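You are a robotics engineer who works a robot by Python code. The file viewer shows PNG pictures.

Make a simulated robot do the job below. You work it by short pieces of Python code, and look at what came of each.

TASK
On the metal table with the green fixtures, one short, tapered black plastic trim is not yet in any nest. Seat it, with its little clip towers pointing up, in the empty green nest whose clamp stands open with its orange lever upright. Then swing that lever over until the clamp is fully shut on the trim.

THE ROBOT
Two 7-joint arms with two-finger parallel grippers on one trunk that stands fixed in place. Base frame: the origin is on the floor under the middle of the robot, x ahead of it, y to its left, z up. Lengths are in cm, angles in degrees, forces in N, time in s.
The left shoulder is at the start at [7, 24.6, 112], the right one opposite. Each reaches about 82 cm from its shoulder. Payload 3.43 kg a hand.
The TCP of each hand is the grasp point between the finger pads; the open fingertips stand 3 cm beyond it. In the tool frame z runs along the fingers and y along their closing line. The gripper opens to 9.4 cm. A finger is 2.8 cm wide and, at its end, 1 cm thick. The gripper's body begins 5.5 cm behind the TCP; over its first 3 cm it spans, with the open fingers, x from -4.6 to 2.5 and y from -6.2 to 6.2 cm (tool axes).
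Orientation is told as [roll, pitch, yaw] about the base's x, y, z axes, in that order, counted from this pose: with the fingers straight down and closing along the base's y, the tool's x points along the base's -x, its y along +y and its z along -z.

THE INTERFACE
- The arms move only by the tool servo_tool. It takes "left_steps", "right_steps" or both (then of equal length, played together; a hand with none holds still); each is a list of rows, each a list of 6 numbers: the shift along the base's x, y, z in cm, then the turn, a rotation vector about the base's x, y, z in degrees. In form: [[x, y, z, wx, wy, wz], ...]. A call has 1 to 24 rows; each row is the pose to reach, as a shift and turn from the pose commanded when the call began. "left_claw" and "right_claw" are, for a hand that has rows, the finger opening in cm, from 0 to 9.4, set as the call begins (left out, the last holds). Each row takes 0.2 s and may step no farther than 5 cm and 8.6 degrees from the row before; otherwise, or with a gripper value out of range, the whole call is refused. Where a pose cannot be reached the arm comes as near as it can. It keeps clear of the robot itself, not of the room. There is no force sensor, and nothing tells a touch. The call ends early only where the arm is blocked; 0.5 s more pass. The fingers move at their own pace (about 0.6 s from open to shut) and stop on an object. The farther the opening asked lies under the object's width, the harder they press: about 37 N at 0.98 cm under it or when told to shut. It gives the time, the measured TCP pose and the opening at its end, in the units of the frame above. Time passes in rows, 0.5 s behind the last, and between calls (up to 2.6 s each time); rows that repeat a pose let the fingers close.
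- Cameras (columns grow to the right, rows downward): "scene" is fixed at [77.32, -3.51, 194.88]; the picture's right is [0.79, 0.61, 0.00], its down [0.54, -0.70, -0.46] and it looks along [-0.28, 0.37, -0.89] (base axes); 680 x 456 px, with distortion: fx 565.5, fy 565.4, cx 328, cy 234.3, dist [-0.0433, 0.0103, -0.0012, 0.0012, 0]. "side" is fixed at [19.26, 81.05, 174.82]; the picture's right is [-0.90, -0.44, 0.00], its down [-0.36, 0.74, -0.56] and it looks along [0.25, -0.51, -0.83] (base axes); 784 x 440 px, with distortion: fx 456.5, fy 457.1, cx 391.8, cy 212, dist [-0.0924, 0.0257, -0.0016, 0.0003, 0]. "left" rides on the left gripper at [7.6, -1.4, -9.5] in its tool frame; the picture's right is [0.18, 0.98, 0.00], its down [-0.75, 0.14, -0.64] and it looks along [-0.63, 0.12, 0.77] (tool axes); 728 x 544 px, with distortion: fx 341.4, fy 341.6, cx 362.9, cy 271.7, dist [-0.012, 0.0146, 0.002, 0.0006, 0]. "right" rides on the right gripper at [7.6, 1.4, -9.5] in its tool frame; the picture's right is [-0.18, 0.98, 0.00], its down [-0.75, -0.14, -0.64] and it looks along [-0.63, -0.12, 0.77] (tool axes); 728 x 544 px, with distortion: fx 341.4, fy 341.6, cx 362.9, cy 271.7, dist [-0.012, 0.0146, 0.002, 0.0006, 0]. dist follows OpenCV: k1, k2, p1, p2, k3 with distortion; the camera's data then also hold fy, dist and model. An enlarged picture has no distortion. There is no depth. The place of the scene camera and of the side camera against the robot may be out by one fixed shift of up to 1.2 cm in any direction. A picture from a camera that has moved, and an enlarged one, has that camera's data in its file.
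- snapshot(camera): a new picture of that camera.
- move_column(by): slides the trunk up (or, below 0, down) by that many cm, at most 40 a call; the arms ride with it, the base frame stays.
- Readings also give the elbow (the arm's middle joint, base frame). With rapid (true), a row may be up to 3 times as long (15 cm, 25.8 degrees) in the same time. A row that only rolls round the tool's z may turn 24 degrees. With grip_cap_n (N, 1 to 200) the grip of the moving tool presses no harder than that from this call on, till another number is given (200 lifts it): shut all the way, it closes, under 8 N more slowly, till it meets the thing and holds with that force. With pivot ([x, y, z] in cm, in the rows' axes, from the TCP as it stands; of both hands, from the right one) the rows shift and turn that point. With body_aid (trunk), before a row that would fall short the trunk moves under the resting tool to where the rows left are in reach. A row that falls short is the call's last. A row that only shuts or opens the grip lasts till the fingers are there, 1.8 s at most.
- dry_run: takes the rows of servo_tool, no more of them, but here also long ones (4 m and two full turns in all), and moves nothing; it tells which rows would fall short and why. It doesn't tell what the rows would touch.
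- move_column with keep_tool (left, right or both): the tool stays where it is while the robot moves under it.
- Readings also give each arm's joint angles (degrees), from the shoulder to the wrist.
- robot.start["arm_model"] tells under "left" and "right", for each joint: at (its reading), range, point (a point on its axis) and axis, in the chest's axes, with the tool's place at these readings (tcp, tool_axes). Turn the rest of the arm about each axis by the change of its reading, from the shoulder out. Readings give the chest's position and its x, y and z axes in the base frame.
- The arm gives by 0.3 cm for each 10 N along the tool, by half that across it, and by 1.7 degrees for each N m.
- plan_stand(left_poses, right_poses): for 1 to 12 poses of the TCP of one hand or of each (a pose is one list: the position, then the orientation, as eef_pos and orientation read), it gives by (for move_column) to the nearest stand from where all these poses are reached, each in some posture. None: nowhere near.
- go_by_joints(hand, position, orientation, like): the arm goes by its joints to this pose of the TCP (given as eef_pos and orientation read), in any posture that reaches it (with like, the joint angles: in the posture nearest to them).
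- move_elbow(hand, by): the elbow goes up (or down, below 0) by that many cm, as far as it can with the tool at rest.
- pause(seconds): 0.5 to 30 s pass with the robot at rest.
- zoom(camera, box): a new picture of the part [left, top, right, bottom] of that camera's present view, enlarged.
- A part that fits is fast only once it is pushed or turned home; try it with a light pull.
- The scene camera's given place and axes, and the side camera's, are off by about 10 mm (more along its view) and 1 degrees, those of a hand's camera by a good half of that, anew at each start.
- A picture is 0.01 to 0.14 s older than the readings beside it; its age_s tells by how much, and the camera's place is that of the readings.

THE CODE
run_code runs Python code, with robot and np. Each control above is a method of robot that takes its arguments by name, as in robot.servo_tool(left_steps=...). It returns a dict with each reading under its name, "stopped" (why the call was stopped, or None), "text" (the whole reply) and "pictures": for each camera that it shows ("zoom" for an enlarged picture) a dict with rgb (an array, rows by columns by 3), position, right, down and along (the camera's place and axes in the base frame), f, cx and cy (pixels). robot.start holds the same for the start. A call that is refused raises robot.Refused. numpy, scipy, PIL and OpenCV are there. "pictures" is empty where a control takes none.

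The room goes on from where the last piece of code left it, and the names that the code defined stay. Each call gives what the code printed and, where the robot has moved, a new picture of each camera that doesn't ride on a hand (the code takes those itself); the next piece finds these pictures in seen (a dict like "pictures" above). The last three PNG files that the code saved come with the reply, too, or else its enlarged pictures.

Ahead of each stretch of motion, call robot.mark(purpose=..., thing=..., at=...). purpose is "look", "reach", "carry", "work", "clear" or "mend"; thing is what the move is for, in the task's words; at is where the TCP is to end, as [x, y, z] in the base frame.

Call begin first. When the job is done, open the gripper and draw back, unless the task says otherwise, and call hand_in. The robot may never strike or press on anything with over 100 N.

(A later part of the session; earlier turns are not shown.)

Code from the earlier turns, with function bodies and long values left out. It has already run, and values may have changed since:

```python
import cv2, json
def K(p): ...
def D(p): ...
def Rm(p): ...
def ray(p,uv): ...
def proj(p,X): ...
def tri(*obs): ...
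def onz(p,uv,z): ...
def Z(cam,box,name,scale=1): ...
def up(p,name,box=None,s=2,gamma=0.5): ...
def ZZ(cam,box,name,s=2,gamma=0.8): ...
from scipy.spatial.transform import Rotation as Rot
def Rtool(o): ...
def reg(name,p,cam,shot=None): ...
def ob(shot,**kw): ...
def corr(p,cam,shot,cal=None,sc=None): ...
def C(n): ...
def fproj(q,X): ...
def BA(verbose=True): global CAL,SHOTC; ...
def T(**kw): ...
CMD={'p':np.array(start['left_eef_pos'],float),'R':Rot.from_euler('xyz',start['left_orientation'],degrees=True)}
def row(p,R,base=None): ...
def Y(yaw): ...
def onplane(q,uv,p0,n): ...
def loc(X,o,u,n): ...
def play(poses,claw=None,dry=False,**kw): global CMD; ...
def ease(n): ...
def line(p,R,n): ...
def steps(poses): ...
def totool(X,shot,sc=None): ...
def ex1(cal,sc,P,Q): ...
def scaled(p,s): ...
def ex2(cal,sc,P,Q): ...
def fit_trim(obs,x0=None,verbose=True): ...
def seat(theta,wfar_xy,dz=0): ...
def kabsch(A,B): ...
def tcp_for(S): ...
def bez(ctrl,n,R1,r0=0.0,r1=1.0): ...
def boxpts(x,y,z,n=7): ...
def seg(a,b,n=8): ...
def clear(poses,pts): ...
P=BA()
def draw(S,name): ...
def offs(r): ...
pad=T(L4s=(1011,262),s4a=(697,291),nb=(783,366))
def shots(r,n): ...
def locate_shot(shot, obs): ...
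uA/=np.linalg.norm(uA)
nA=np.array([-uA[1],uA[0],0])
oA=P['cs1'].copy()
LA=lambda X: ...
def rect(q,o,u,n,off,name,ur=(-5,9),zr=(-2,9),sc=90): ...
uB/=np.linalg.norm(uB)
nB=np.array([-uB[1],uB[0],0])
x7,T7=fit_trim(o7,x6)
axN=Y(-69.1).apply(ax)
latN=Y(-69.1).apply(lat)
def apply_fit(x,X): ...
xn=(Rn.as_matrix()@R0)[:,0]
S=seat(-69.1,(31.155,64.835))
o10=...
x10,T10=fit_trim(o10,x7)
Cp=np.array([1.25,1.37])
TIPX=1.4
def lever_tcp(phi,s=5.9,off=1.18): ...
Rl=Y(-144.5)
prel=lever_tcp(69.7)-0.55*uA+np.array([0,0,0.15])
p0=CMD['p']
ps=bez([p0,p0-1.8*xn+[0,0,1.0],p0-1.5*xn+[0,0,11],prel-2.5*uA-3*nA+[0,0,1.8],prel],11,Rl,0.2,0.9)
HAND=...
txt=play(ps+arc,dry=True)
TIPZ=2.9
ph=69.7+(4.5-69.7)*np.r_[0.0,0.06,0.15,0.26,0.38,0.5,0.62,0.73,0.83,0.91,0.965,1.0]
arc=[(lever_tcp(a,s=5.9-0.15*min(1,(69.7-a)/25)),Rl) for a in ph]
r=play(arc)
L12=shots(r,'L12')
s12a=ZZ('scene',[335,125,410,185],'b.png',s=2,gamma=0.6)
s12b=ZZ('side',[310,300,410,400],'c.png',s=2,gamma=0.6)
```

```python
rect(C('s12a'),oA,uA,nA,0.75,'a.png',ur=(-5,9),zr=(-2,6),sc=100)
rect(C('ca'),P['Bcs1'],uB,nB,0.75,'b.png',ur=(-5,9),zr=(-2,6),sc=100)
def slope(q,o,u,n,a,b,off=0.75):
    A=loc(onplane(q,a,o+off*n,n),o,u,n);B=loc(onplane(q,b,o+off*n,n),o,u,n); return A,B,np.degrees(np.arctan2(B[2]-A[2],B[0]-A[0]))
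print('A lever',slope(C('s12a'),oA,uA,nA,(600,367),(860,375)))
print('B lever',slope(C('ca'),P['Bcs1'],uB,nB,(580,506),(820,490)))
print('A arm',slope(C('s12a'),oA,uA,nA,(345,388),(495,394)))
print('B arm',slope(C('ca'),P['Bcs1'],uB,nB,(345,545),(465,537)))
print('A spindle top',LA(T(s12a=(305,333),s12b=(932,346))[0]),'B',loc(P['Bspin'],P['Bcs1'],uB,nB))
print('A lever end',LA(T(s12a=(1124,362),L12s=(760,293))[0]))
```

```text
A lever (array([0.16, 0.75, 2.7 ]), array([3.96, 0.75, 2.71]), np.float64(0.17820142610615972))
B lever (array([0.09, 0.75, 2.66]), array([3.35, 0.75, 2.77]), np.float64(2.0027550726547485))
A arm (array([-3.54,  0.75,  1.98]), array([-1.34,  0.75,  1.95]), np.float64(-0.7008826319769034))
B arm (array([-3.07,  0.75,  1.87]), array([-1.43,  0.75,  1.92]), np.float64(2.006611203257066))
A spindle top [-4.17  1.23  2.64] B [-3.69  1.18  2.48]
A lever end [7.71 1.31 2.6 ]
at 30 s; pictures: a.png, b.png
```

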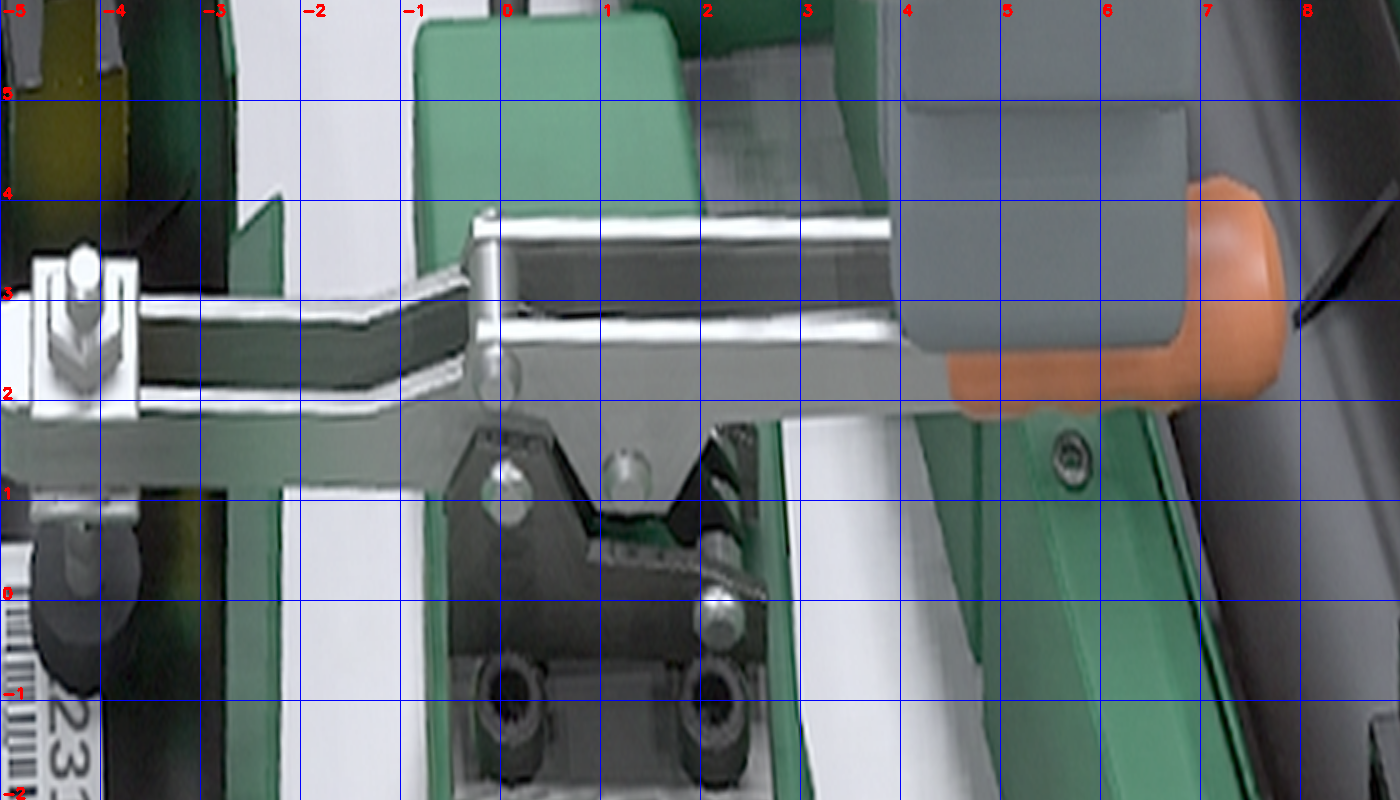

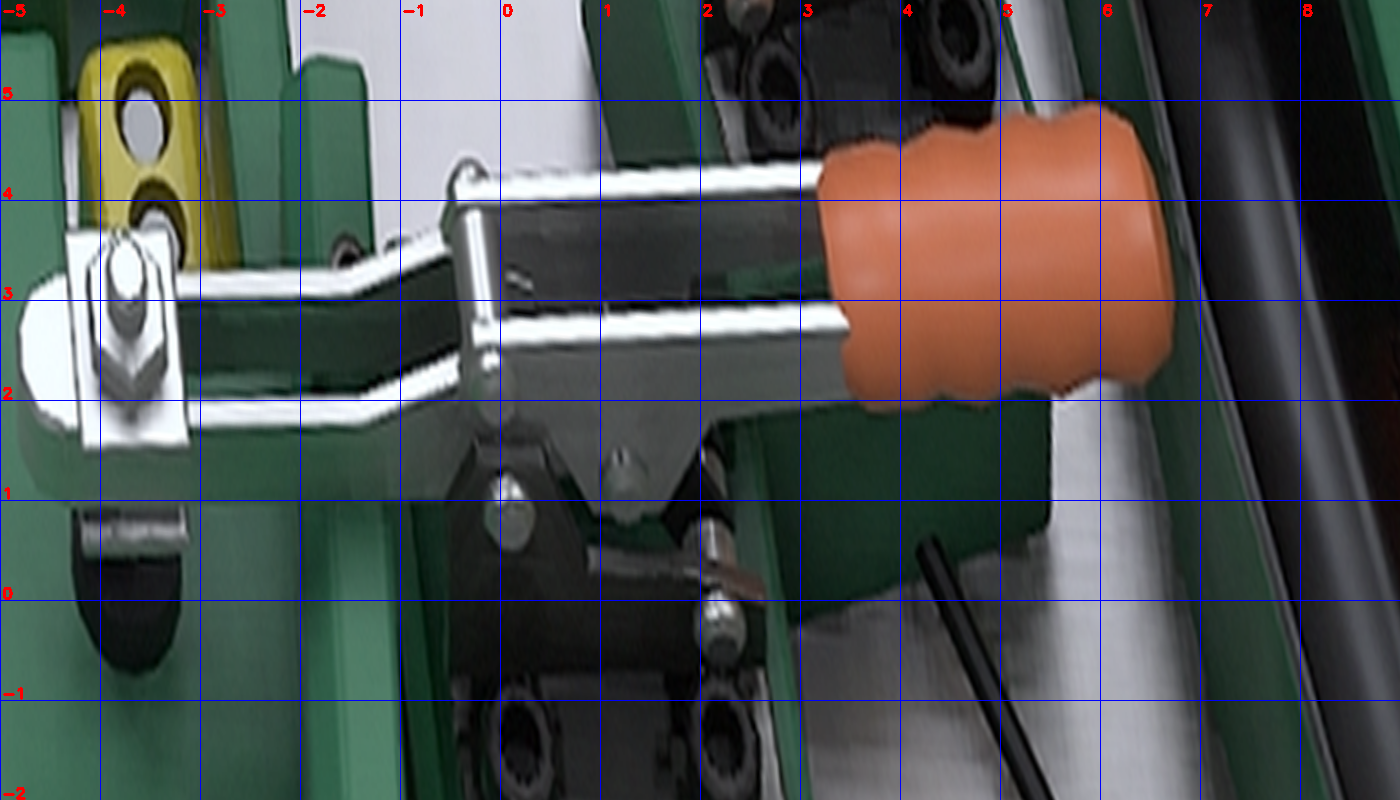

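```python
def ridge(q,o,u,n,off,u0,u1,z0,z1,mode='ridge',sign=1,sc=100):
    U,Zz=np.meshgrid(np.arange(u0,u1,1/sc),np.arange(z0,z1,1/sc))
    X=o+U[...,None]*u+off*n+Zz[...,None]*np.array([0,0,1.])
    c=(X-q['position'])@np.array([q['right'],q['down'],q['along']]).T
    g=cv2.remap(q['rgb'].astype(np.float32).mean(2),(q['f']*c[...,0]/c[...,2]+q['cx']).astype(np.float32),(q['f']*c[...,1]/c[...,2]+q['cy']).astype(np.float32),cv2.INTER_LINEAR)
    g=cv2.GaussianBlur(g,(0,0),2.5)
    if mode=='edge': g=sign*np.gradient(g,axis=0)
    w=np.clip(g-(g.max(0)*0.75+g.min(0)*0.25),0,None); z=(w*Zz).sum(0)/w.sum(0)
    a=np.polyfit(U[0],z,1); return round(float(np.degrees(np.arctan(a[0]))),2),round(float(z.mean()),3),round(float(np.std(z-np.polyval(a,U[0]))),3)
def clamp_angles(q):
    return dict(lever_near=ridge(q,oA,uA,nA,0.75,0.3,3.7,2.45,2.95),lever_far=ridge(q,oA,uA,nA,0.75,0.3,3.7,3.5,3.78) ,arm_near=ridge(q,oA,uA,nA,0.75,-3.4,-1.5,1.75,2.25),arm_low=ridge(q,oA,uA,nA,0.75,-2.1,-0.9,0.9,1.4,'edge',-1),blockfoot=ridge(q,oA,uA,nA,0.75,-0.2,2.6,-4.2,-3.3,'edge',-1))
fa=ZZ('scene',[338,135,408,175],'a.png',s=2,gamma=1.0); reg('fa',fa,'scene')
print(clamp_angles(C('fa')))
fb=ZZ('scene',[345,213,415,253],'b.png',s=2,gamma=1.0); reg('fb',fb,'scene')
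q=C('fb'); o=P['Bcs1']
print('B',ridge(q,o,uB,nB,0.75,0.3,3.1,2.4,3.0),ridge(q,o,uB,nB,0.75,-3.0,-1.5,1.6,2.2),ridge(q,o,uB,nB,0.75,0.3,2.4,-4.9,-3.6,'edge',-1))
rect(C('fa'),oA,uA,nA,0.75,'a.png',ur=(-5,9),zr=(-5,5),sc=100)
rect(C('fb'),o,uB,nB,0.75,'b.png',ur=(-5,9),zr=(-5,5),sc=100)
```

```text
{'lever_near': (0.02, 2.679, 0.003), 'lever_far': (-0.01, 3.715, 0.003), 'arm_near': (-2.04, 1.964, 0.007), 'arm_low': (-1.43, 1.084, 0.004), 'blockfoot': (1.98, -3.722, 0.163)}
B (2.72, 2.762, 0.003) (1.11, 1.886, 0.004) (-14.43, -4.202, 0.188)
at 30 s; pictures: a.png, b.png
```

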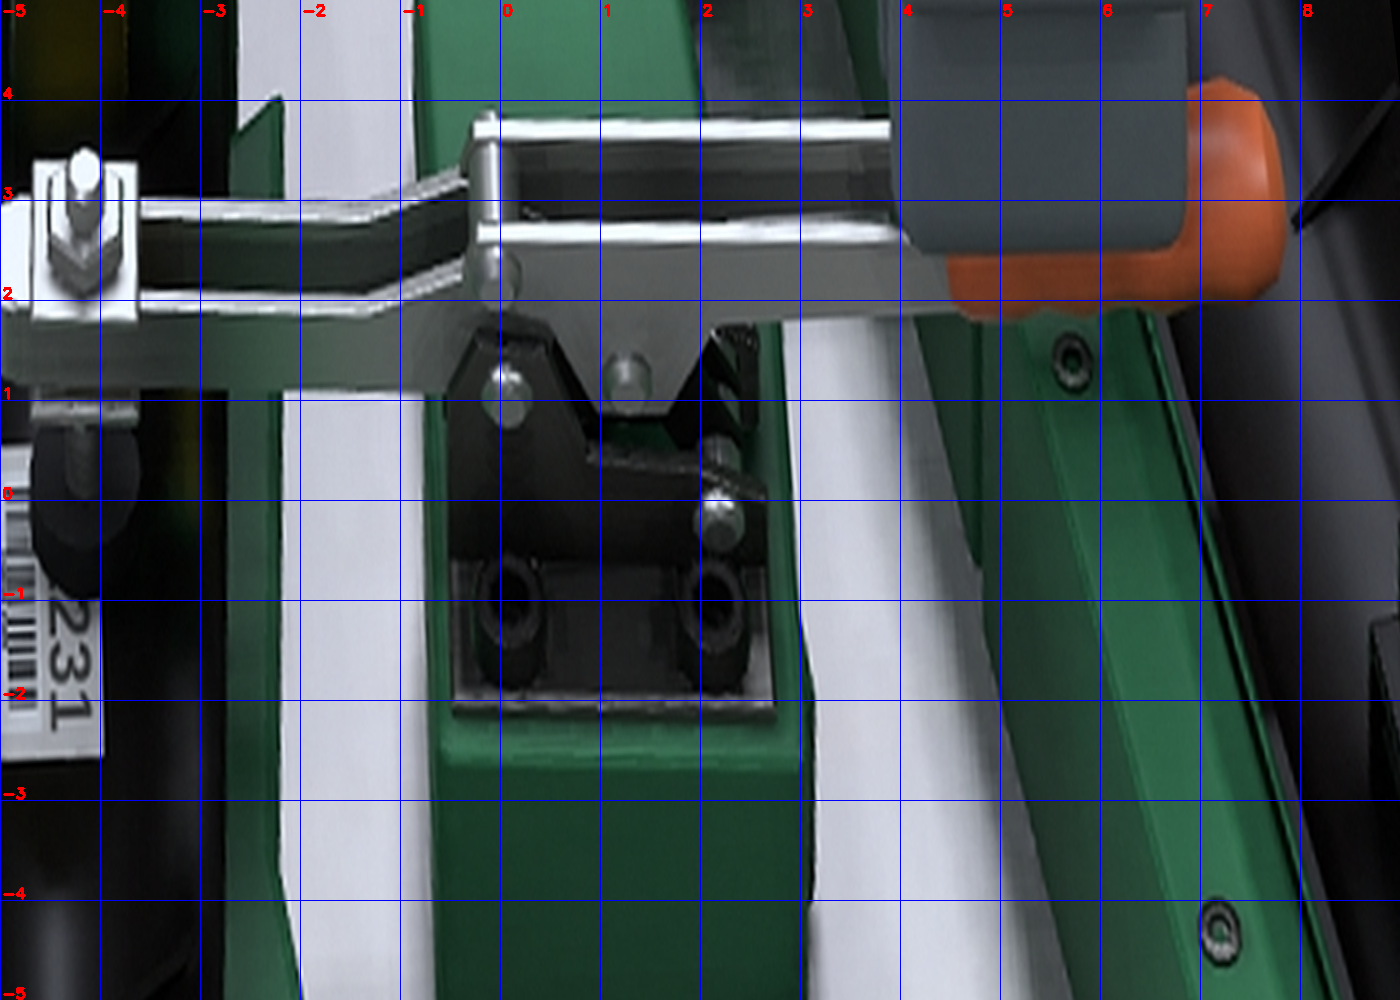

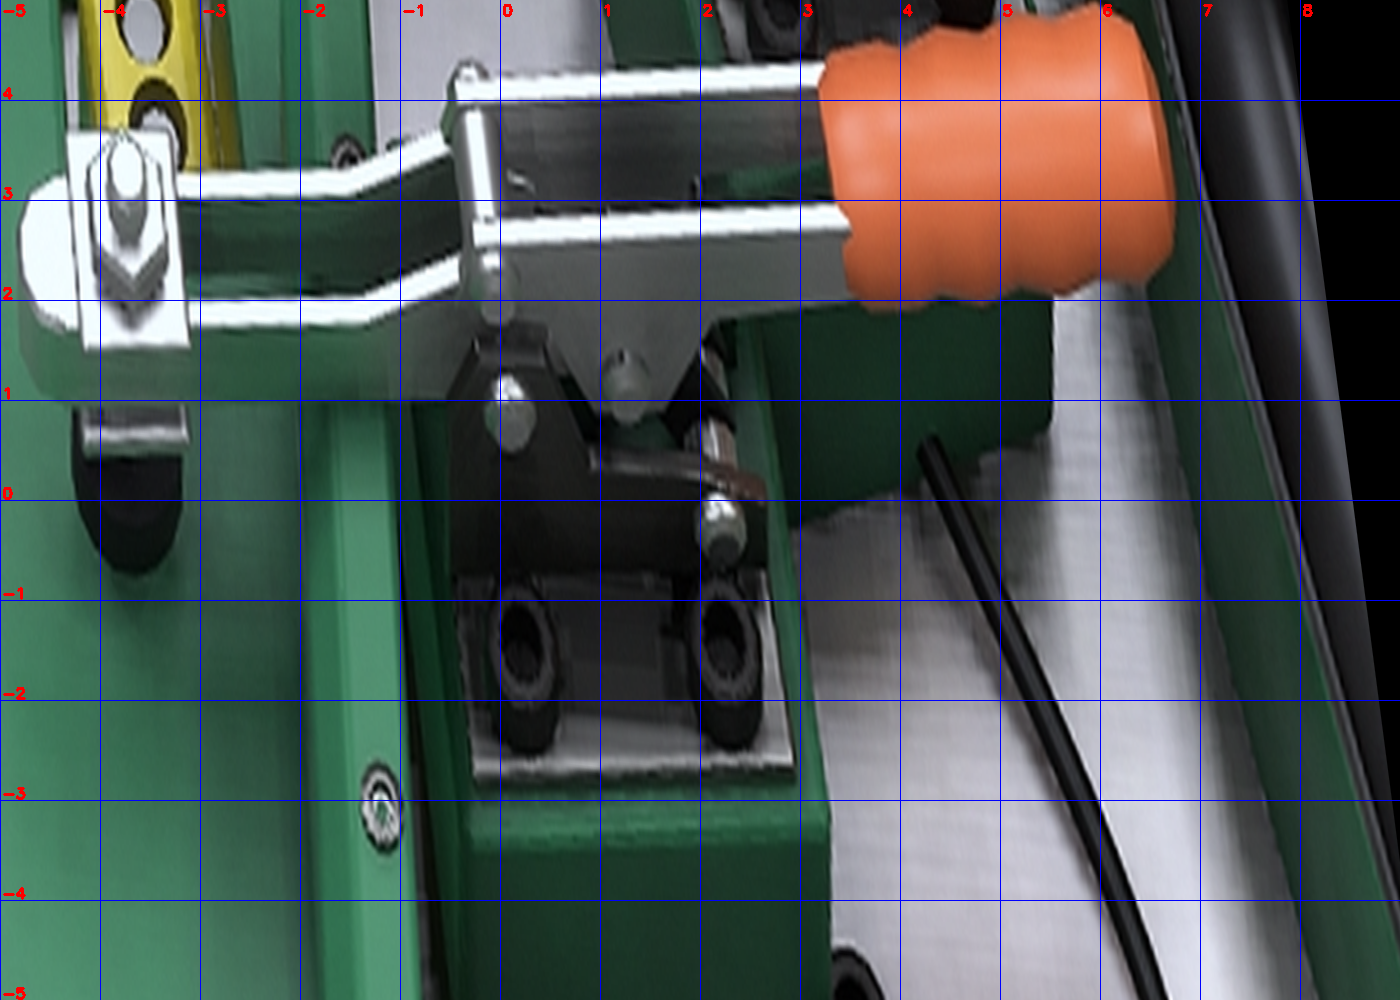

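```python
pend=np.array([36.0,53.0,112.0])
robot.mark(purpose='clear',thing='orange lever',at=[float(v) for v in pend])
r=play(line(CMD['p']+[0,0,4.5],Rl,4))
fc=ZZ('scene',[338,135,408,175],'a.png',s=2,gamma=1.0); reg('fc',fc,'scene')
print(clamp_angles(C('fc')))
fd=ZZ('scene',[325,118,410,200],'b.png',s=2,gamma=0.65); reg('fd',fd,'scene')
```

```text
time: 31.1
left_eef_pos: [42.63, 63.75, 99.81]
left_orientation: [0.1, 0.1, -144.2]
left_finger_gap: 0.0
left_joint angles: [132.3, 87.0, 56.2, 74.6, -48.1, -122.2, -115.1]
left_elbow: [11.35, 53.61, 113.73]
right_eef_pos: [52.79, -36.41, 119.7]
right_orientation: [0.2, 0.1, 0.1]
right_finger_gap: 9.39
right_joint angles: [152.6, 37.9, 32.4, 71.6, 93.4, 120.3, 150.9]
right_elbow: [20.16, -40.95, 132.26]
left joints allow a turn about the tool's z of: [50.0, -290.0]
trunk travel left (down, up): [-70.0, 14.0]
chest position: [-0.02, -0.03, 112.24]
chest axes: [[1.0, 0.0, 0.0], [0.0, 1.0, 0.0], [0.0, 0.0, 1.0]]
cmd [42.66 63.73 99.68] [   0.     0.  -144.5]
{'lever_near': (0.04, 2.679, 0.004), 'lever_far': (-0.02, 3.714, 0.003), 'arm_near': (-1.91, 1.965, 0.007), 'arm_low': (-1.32, 1.084, 0.004), 'blockfoot': (2.16, -3.735, 0.136)}
at 31 s; pictures: scene, side, a.png, b.png
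```

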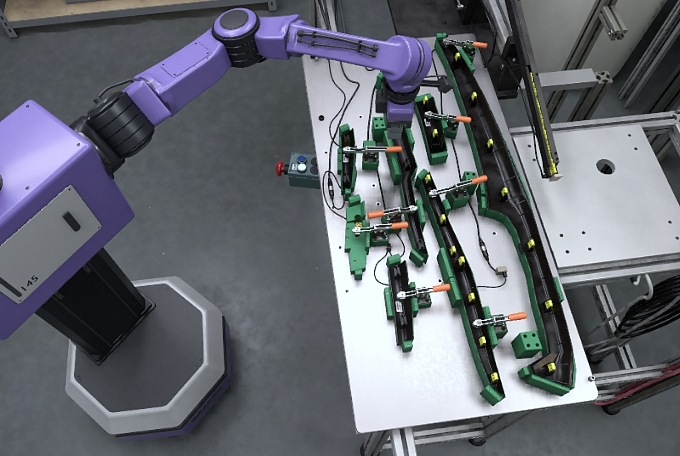

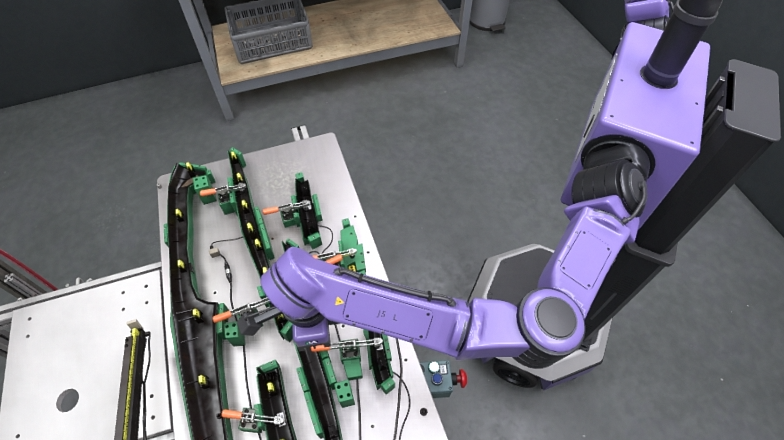

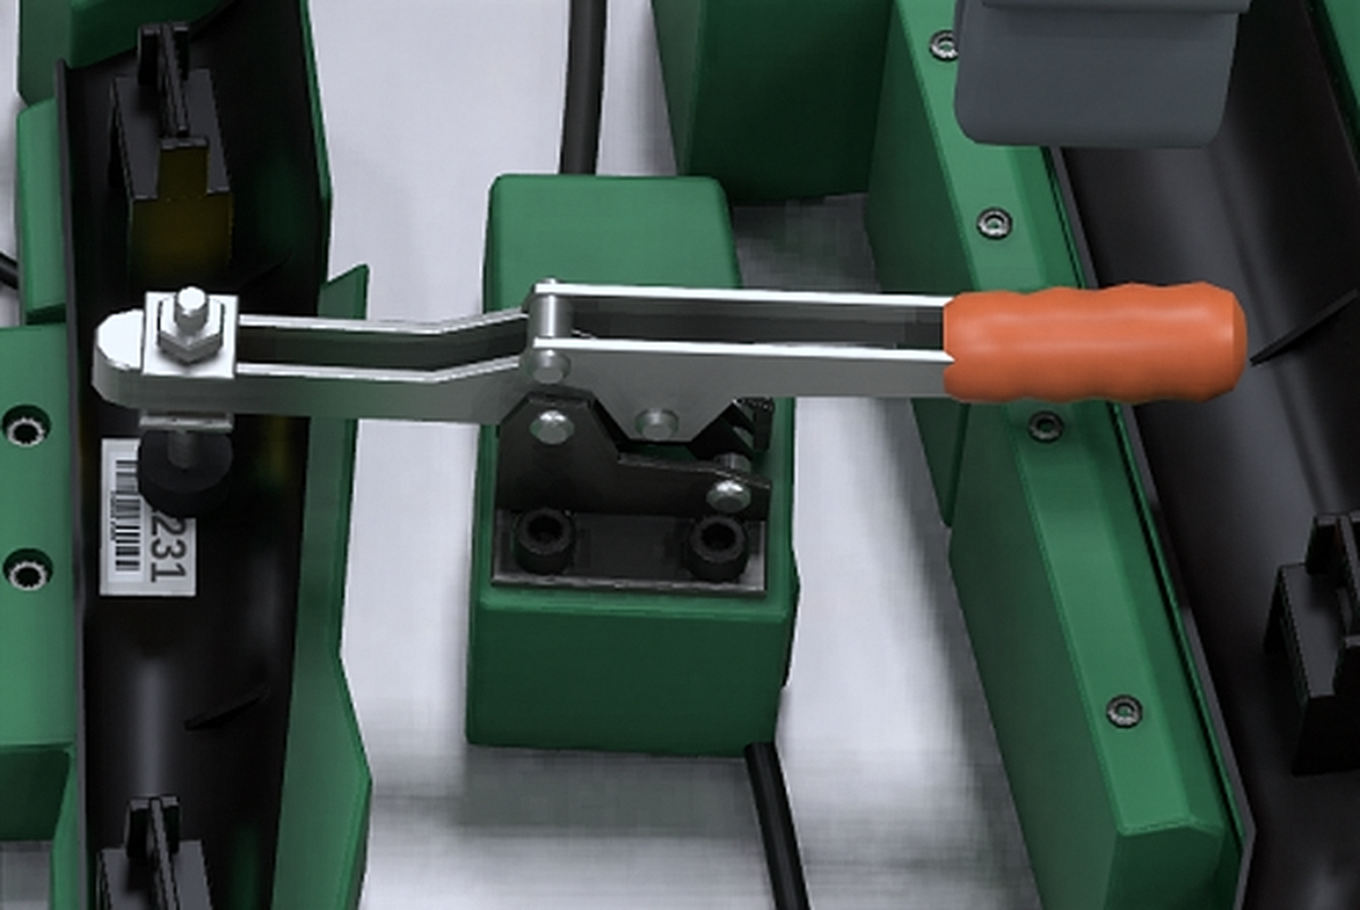

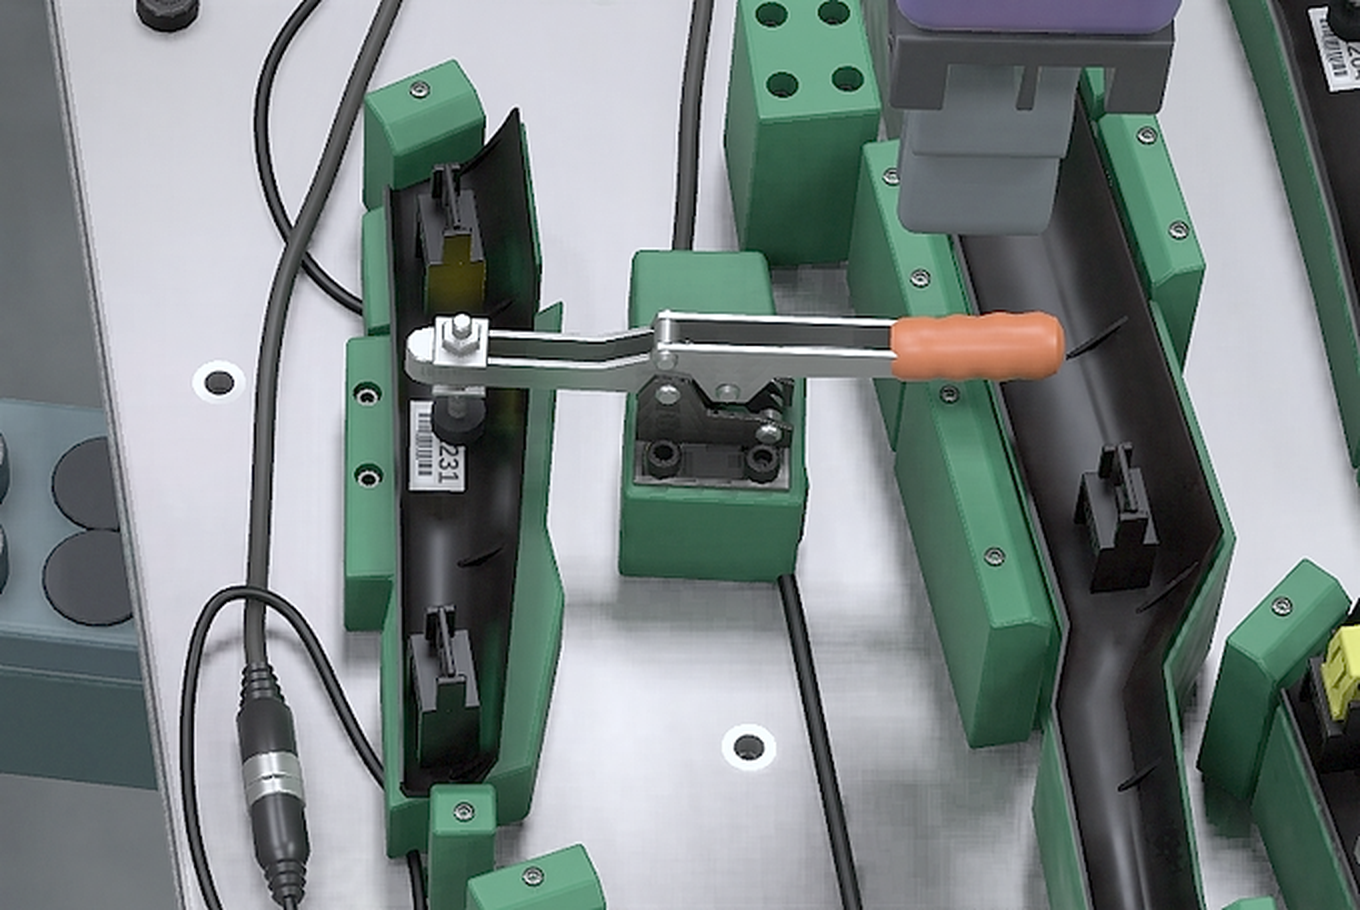

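```python
pend=np.array([38.0,55.0,113.0])
ps=bez([CMD['p'],CMD['p']+[0,0,6],pend],8,Rl)
txt=play(ps,dry=True); print(txt,steps(ps))
if 'every row' in txt:
    robot.mark(purpose='clear',thing='orange lever',at=[float(v) for v in pend])
    r=play(ps,claw=9.4)
    fe=ZZ('scene',[338,135,408,175],'a.png',s=2,gamma=1.0); reg('fe',fe,'scene')
    print(clamp_angles(C('fe')))
    ff=ZZ('scene',[325,118,410,200],'a.png',s=2,gamma=0.65)
    fg=ZZ('side',[305,295,415,400],'b.png',s=2,gamma=0.65)
    up(robot.snapshot(camera='left')['pictures']['left'],'c.png',s=2,gamma=0.75)
```

```text
left hand would fall short: row 6, 7, 8 (row 6: joint 1, 6 at its end (1 is at the shoulder); short by 1.0 cm and 0.0 degrees; another posture of the arm reaches the last pose; with body_aid the robot looks for a place from which the rows are in reach) (np.float64(3.279123071436625), np.float64(0.0))
at 31 s; pictures: scene, side
```

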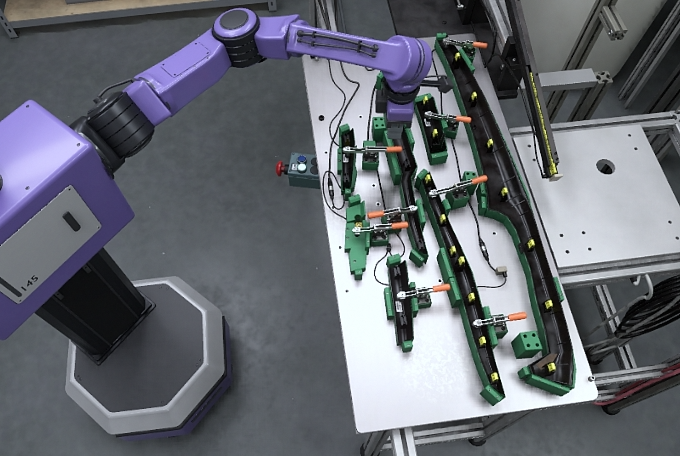

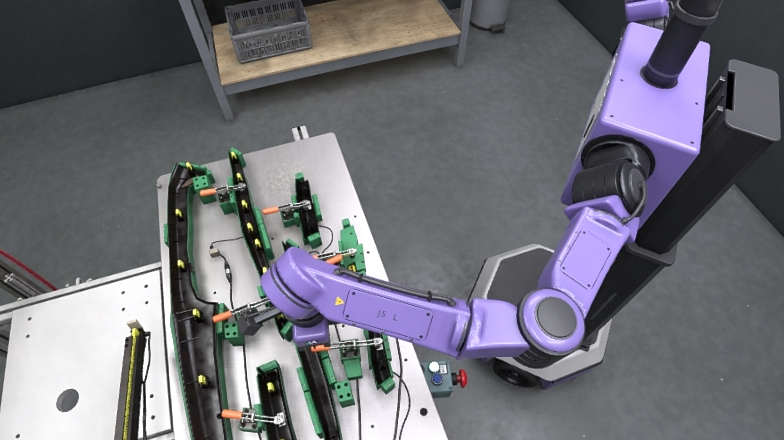

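```python
done=False
for pend,e in [([38,57,111],[0,20,-144.5]),([39,59,110],[0,20,-144.5]),([40,61,109],[0,25,-144.5]),([42,63,108],[0,10,-144.5])]:
    pend=np.array(pend,float); Re=Rot.from_euler('xyz',e,degrees=True)
    ps=bez([CMD['p'],CMD['p']+[0,0,5],pend],8,Re)
    txt=play(ps,dry=True); print(pend,txt,steps(ps))
    if 'every row' in txt: done=True; break
if done:
    robot.mark(purpose='clear',thing='orange lever',at=[float(v) for v in pend])
    r=play(ps,claw=9.4)
    fe=ZZ('scene',[338,135,408,175],'a.png',s=2,gamma=1.0); reg('fe',fe,'scene')
    print(clamp_angles(C('fe')))
    ff=ZZ('scene',[325,118,410,200],'a.png',s=2,gamma=0.65)
    fg=ZZ('side',[305,295,415,400],'b.png',s=2,gamma=0.65)
    up(robot.snapshot(camera='left')['pictures']['left'],'c.png',s=2,gamma=0.75)
```

```text
[ 38.  57. 111.] every row is in reach (np.float64(2.7560439782204713), np.float64(3.826834323650896))
time: 33.1
left_eef_pos: [37.82, 57.08, 110.91]
left_orientation: [0.0, 20.3, -144.3]
left_finger_gap: 9.36
left_joint angles: [142.7, 102.7, 73.1, 107.8, -47.6, -143.3, -88.0]
left_elbow: [5.69, 53.49, 108.77]
right_eef_pos: [52.8, -36.4, 119.69]
right_orientation: [0.2, 0.1, 0.1]
right_finger_gap: 9.39
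right_joint angles: [152.6, 37.9, 32.4, 71.6, 93.4, 120.3, 151.0]
right_elbow: [20.16, -40.95, 132.26]
left joints allow a turn about the tool's z of: [90.0, -270.0]
trunk travel left (down, up): [-70.0, 14.0]
chest position: [-0.01, -0.02, 112.24]
chest axes: [[1.0, 0.0, -0.0001], [0.0, 1.0, -0.0001], [0.0001, 0.0001, 1.0]]
cmd [ 38.  57. 111.] [   0.    20.  -144.5]
{'lever_near': (0.04, 2.679, 0.003), 'lever_far': (-0.01, 3.714, 0.002), 'arm_near': (-1.69, 1.971, 0.005), 'arm_low': (-1.42, 1.084, 0.004), 'blockfoot': (0.39, -3.757, 0.137)}
at 33 s; pictures: scene, side, a.png, b.png, c.png
```

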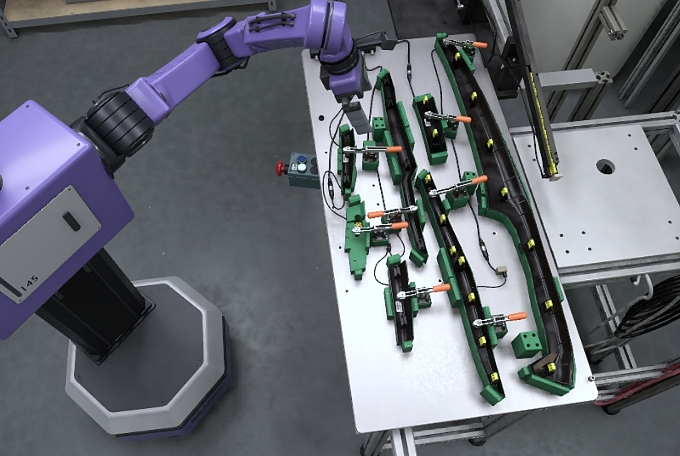

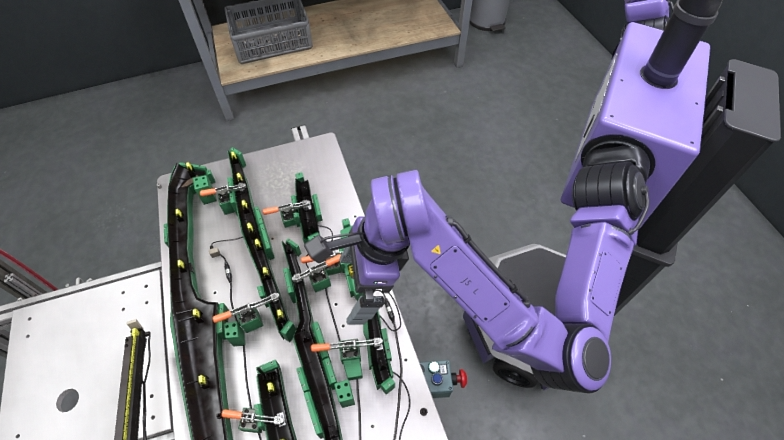

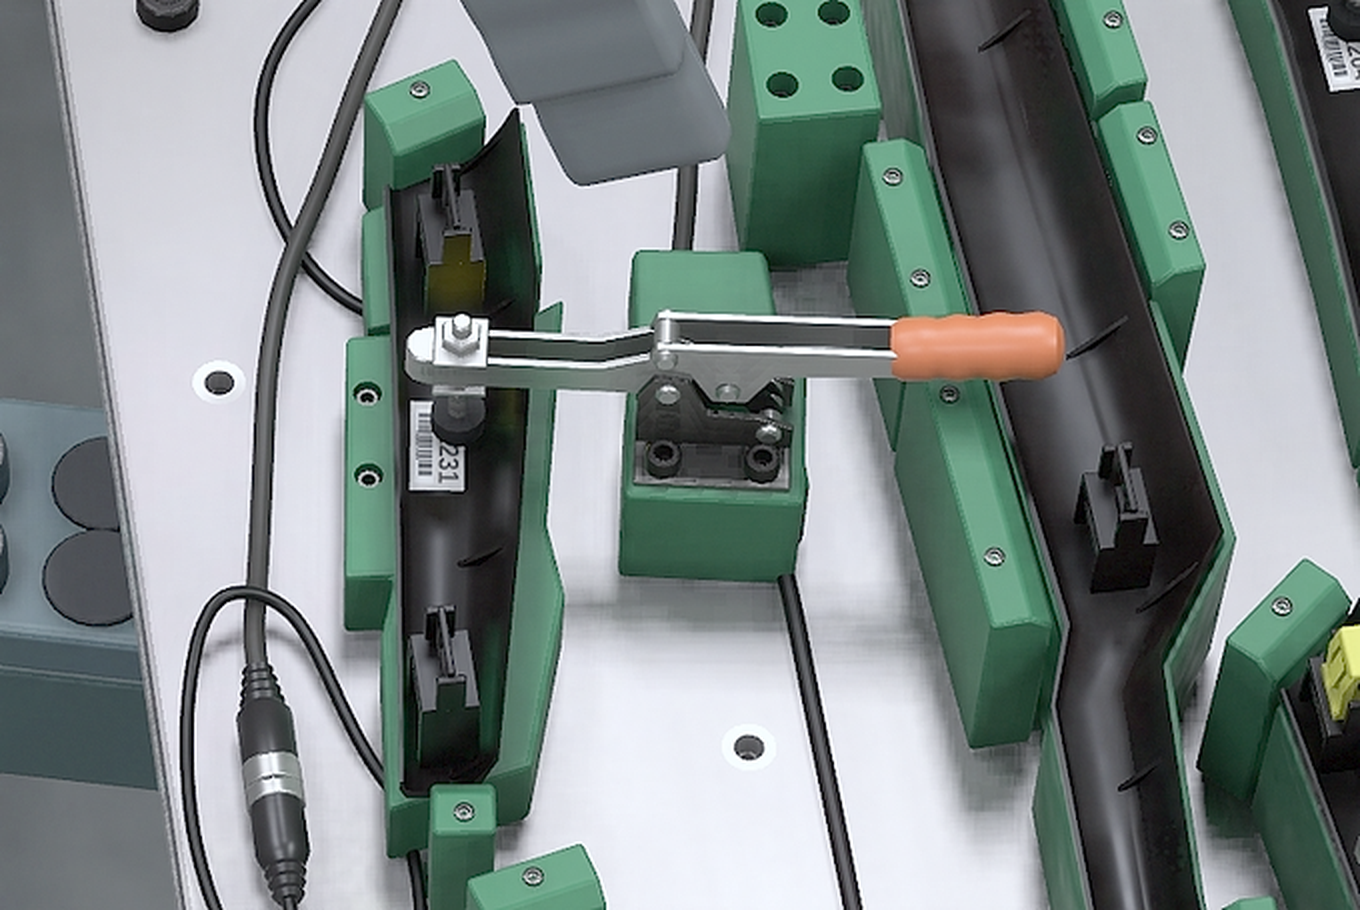

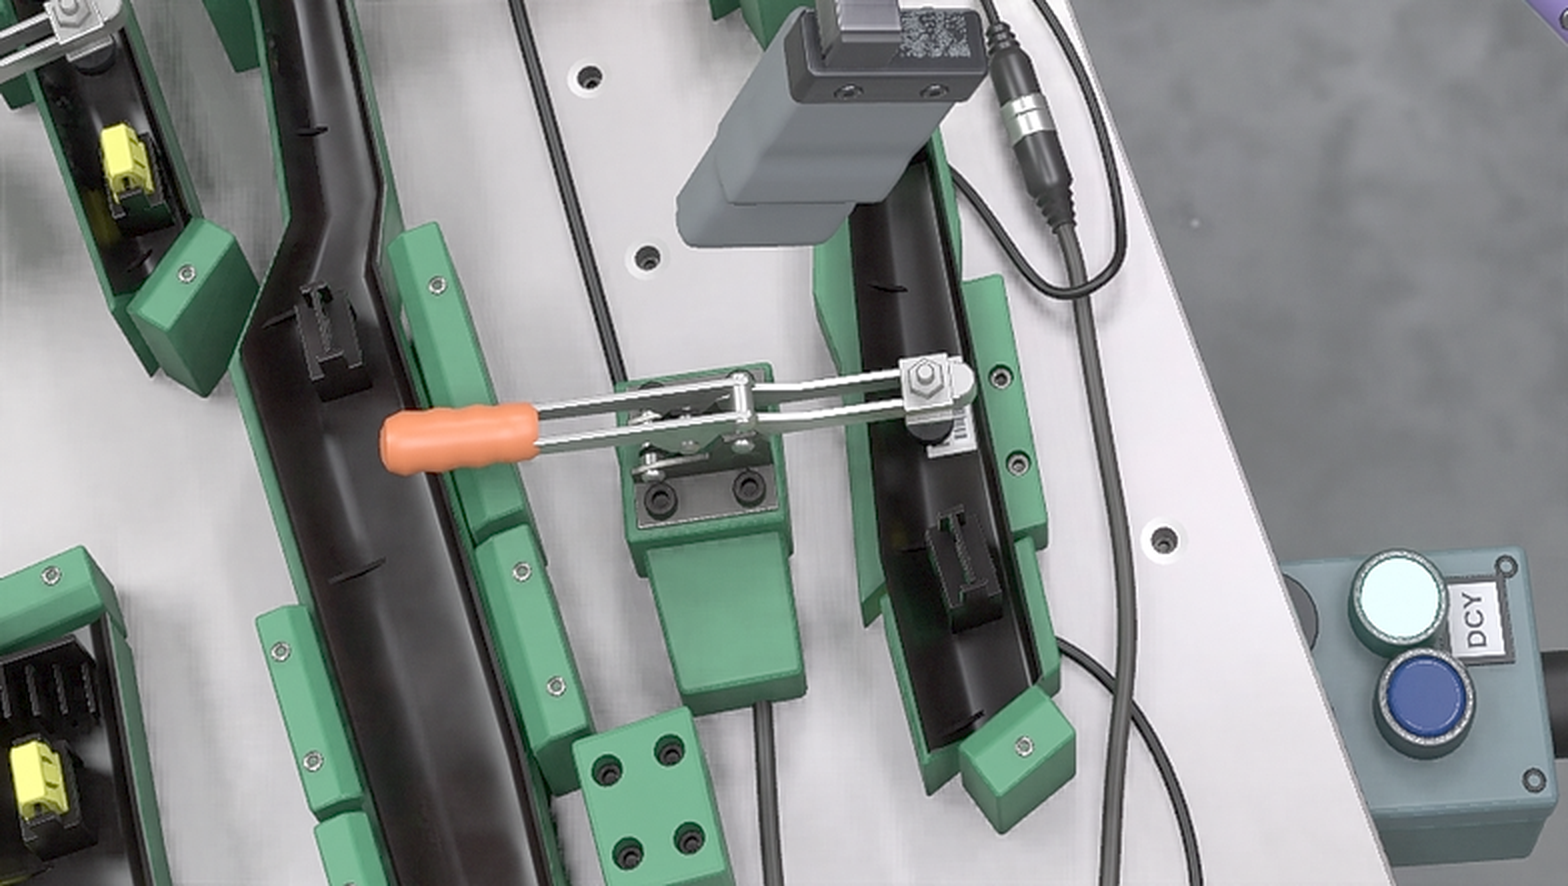

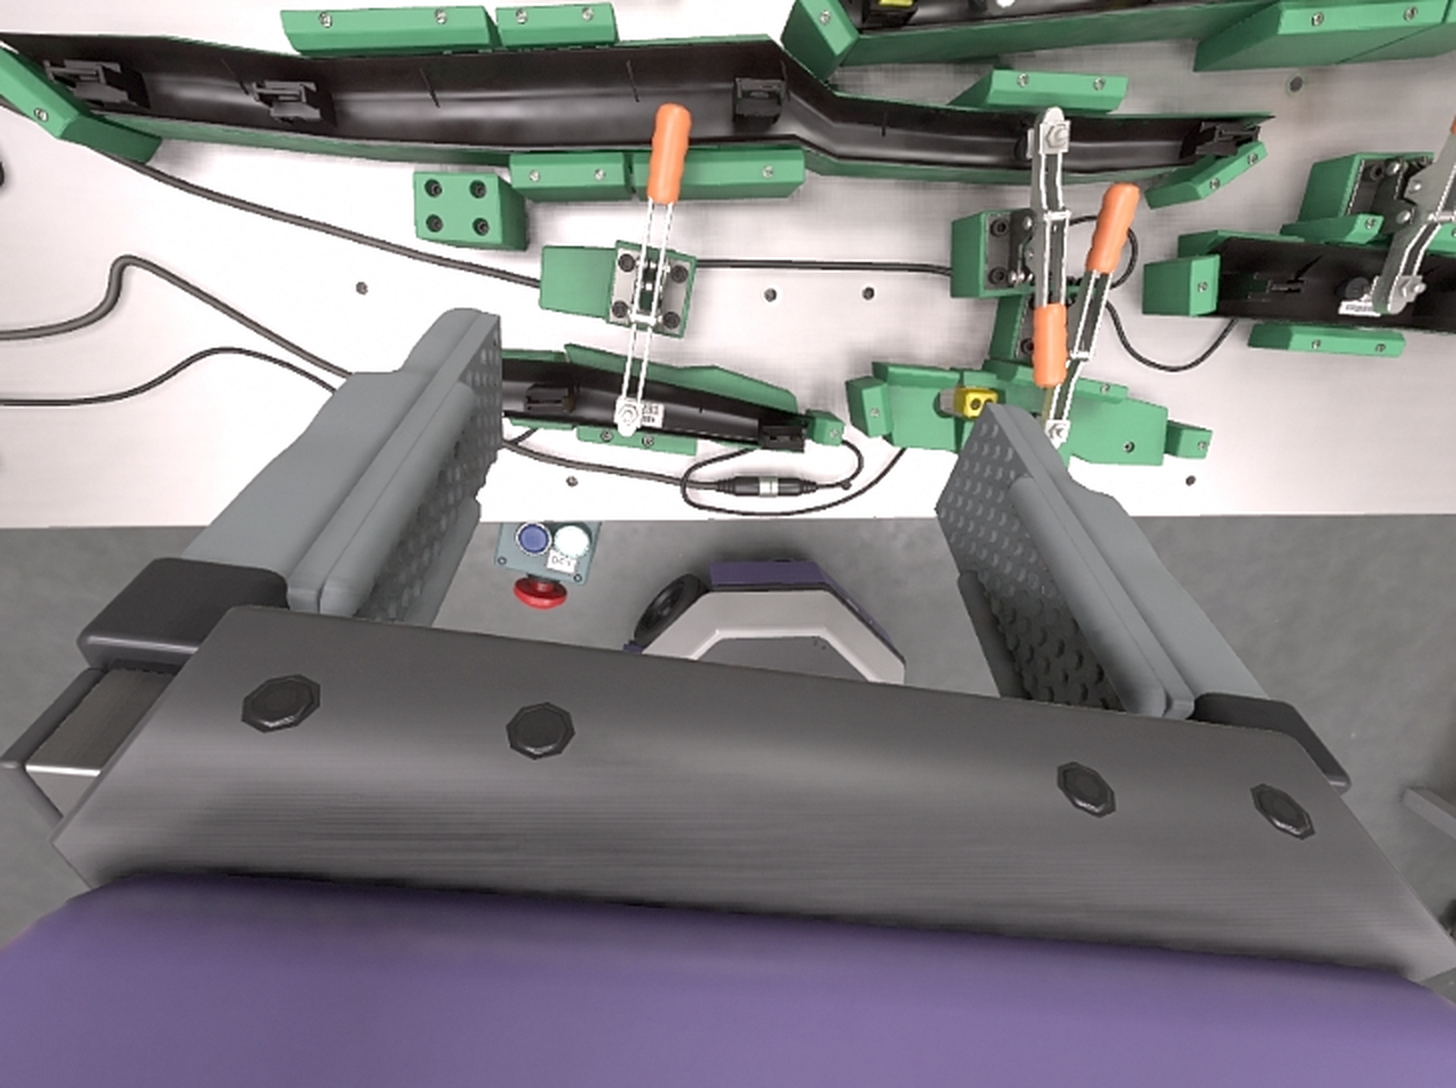

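Request:
hand_in()

```text
Handed in.
```

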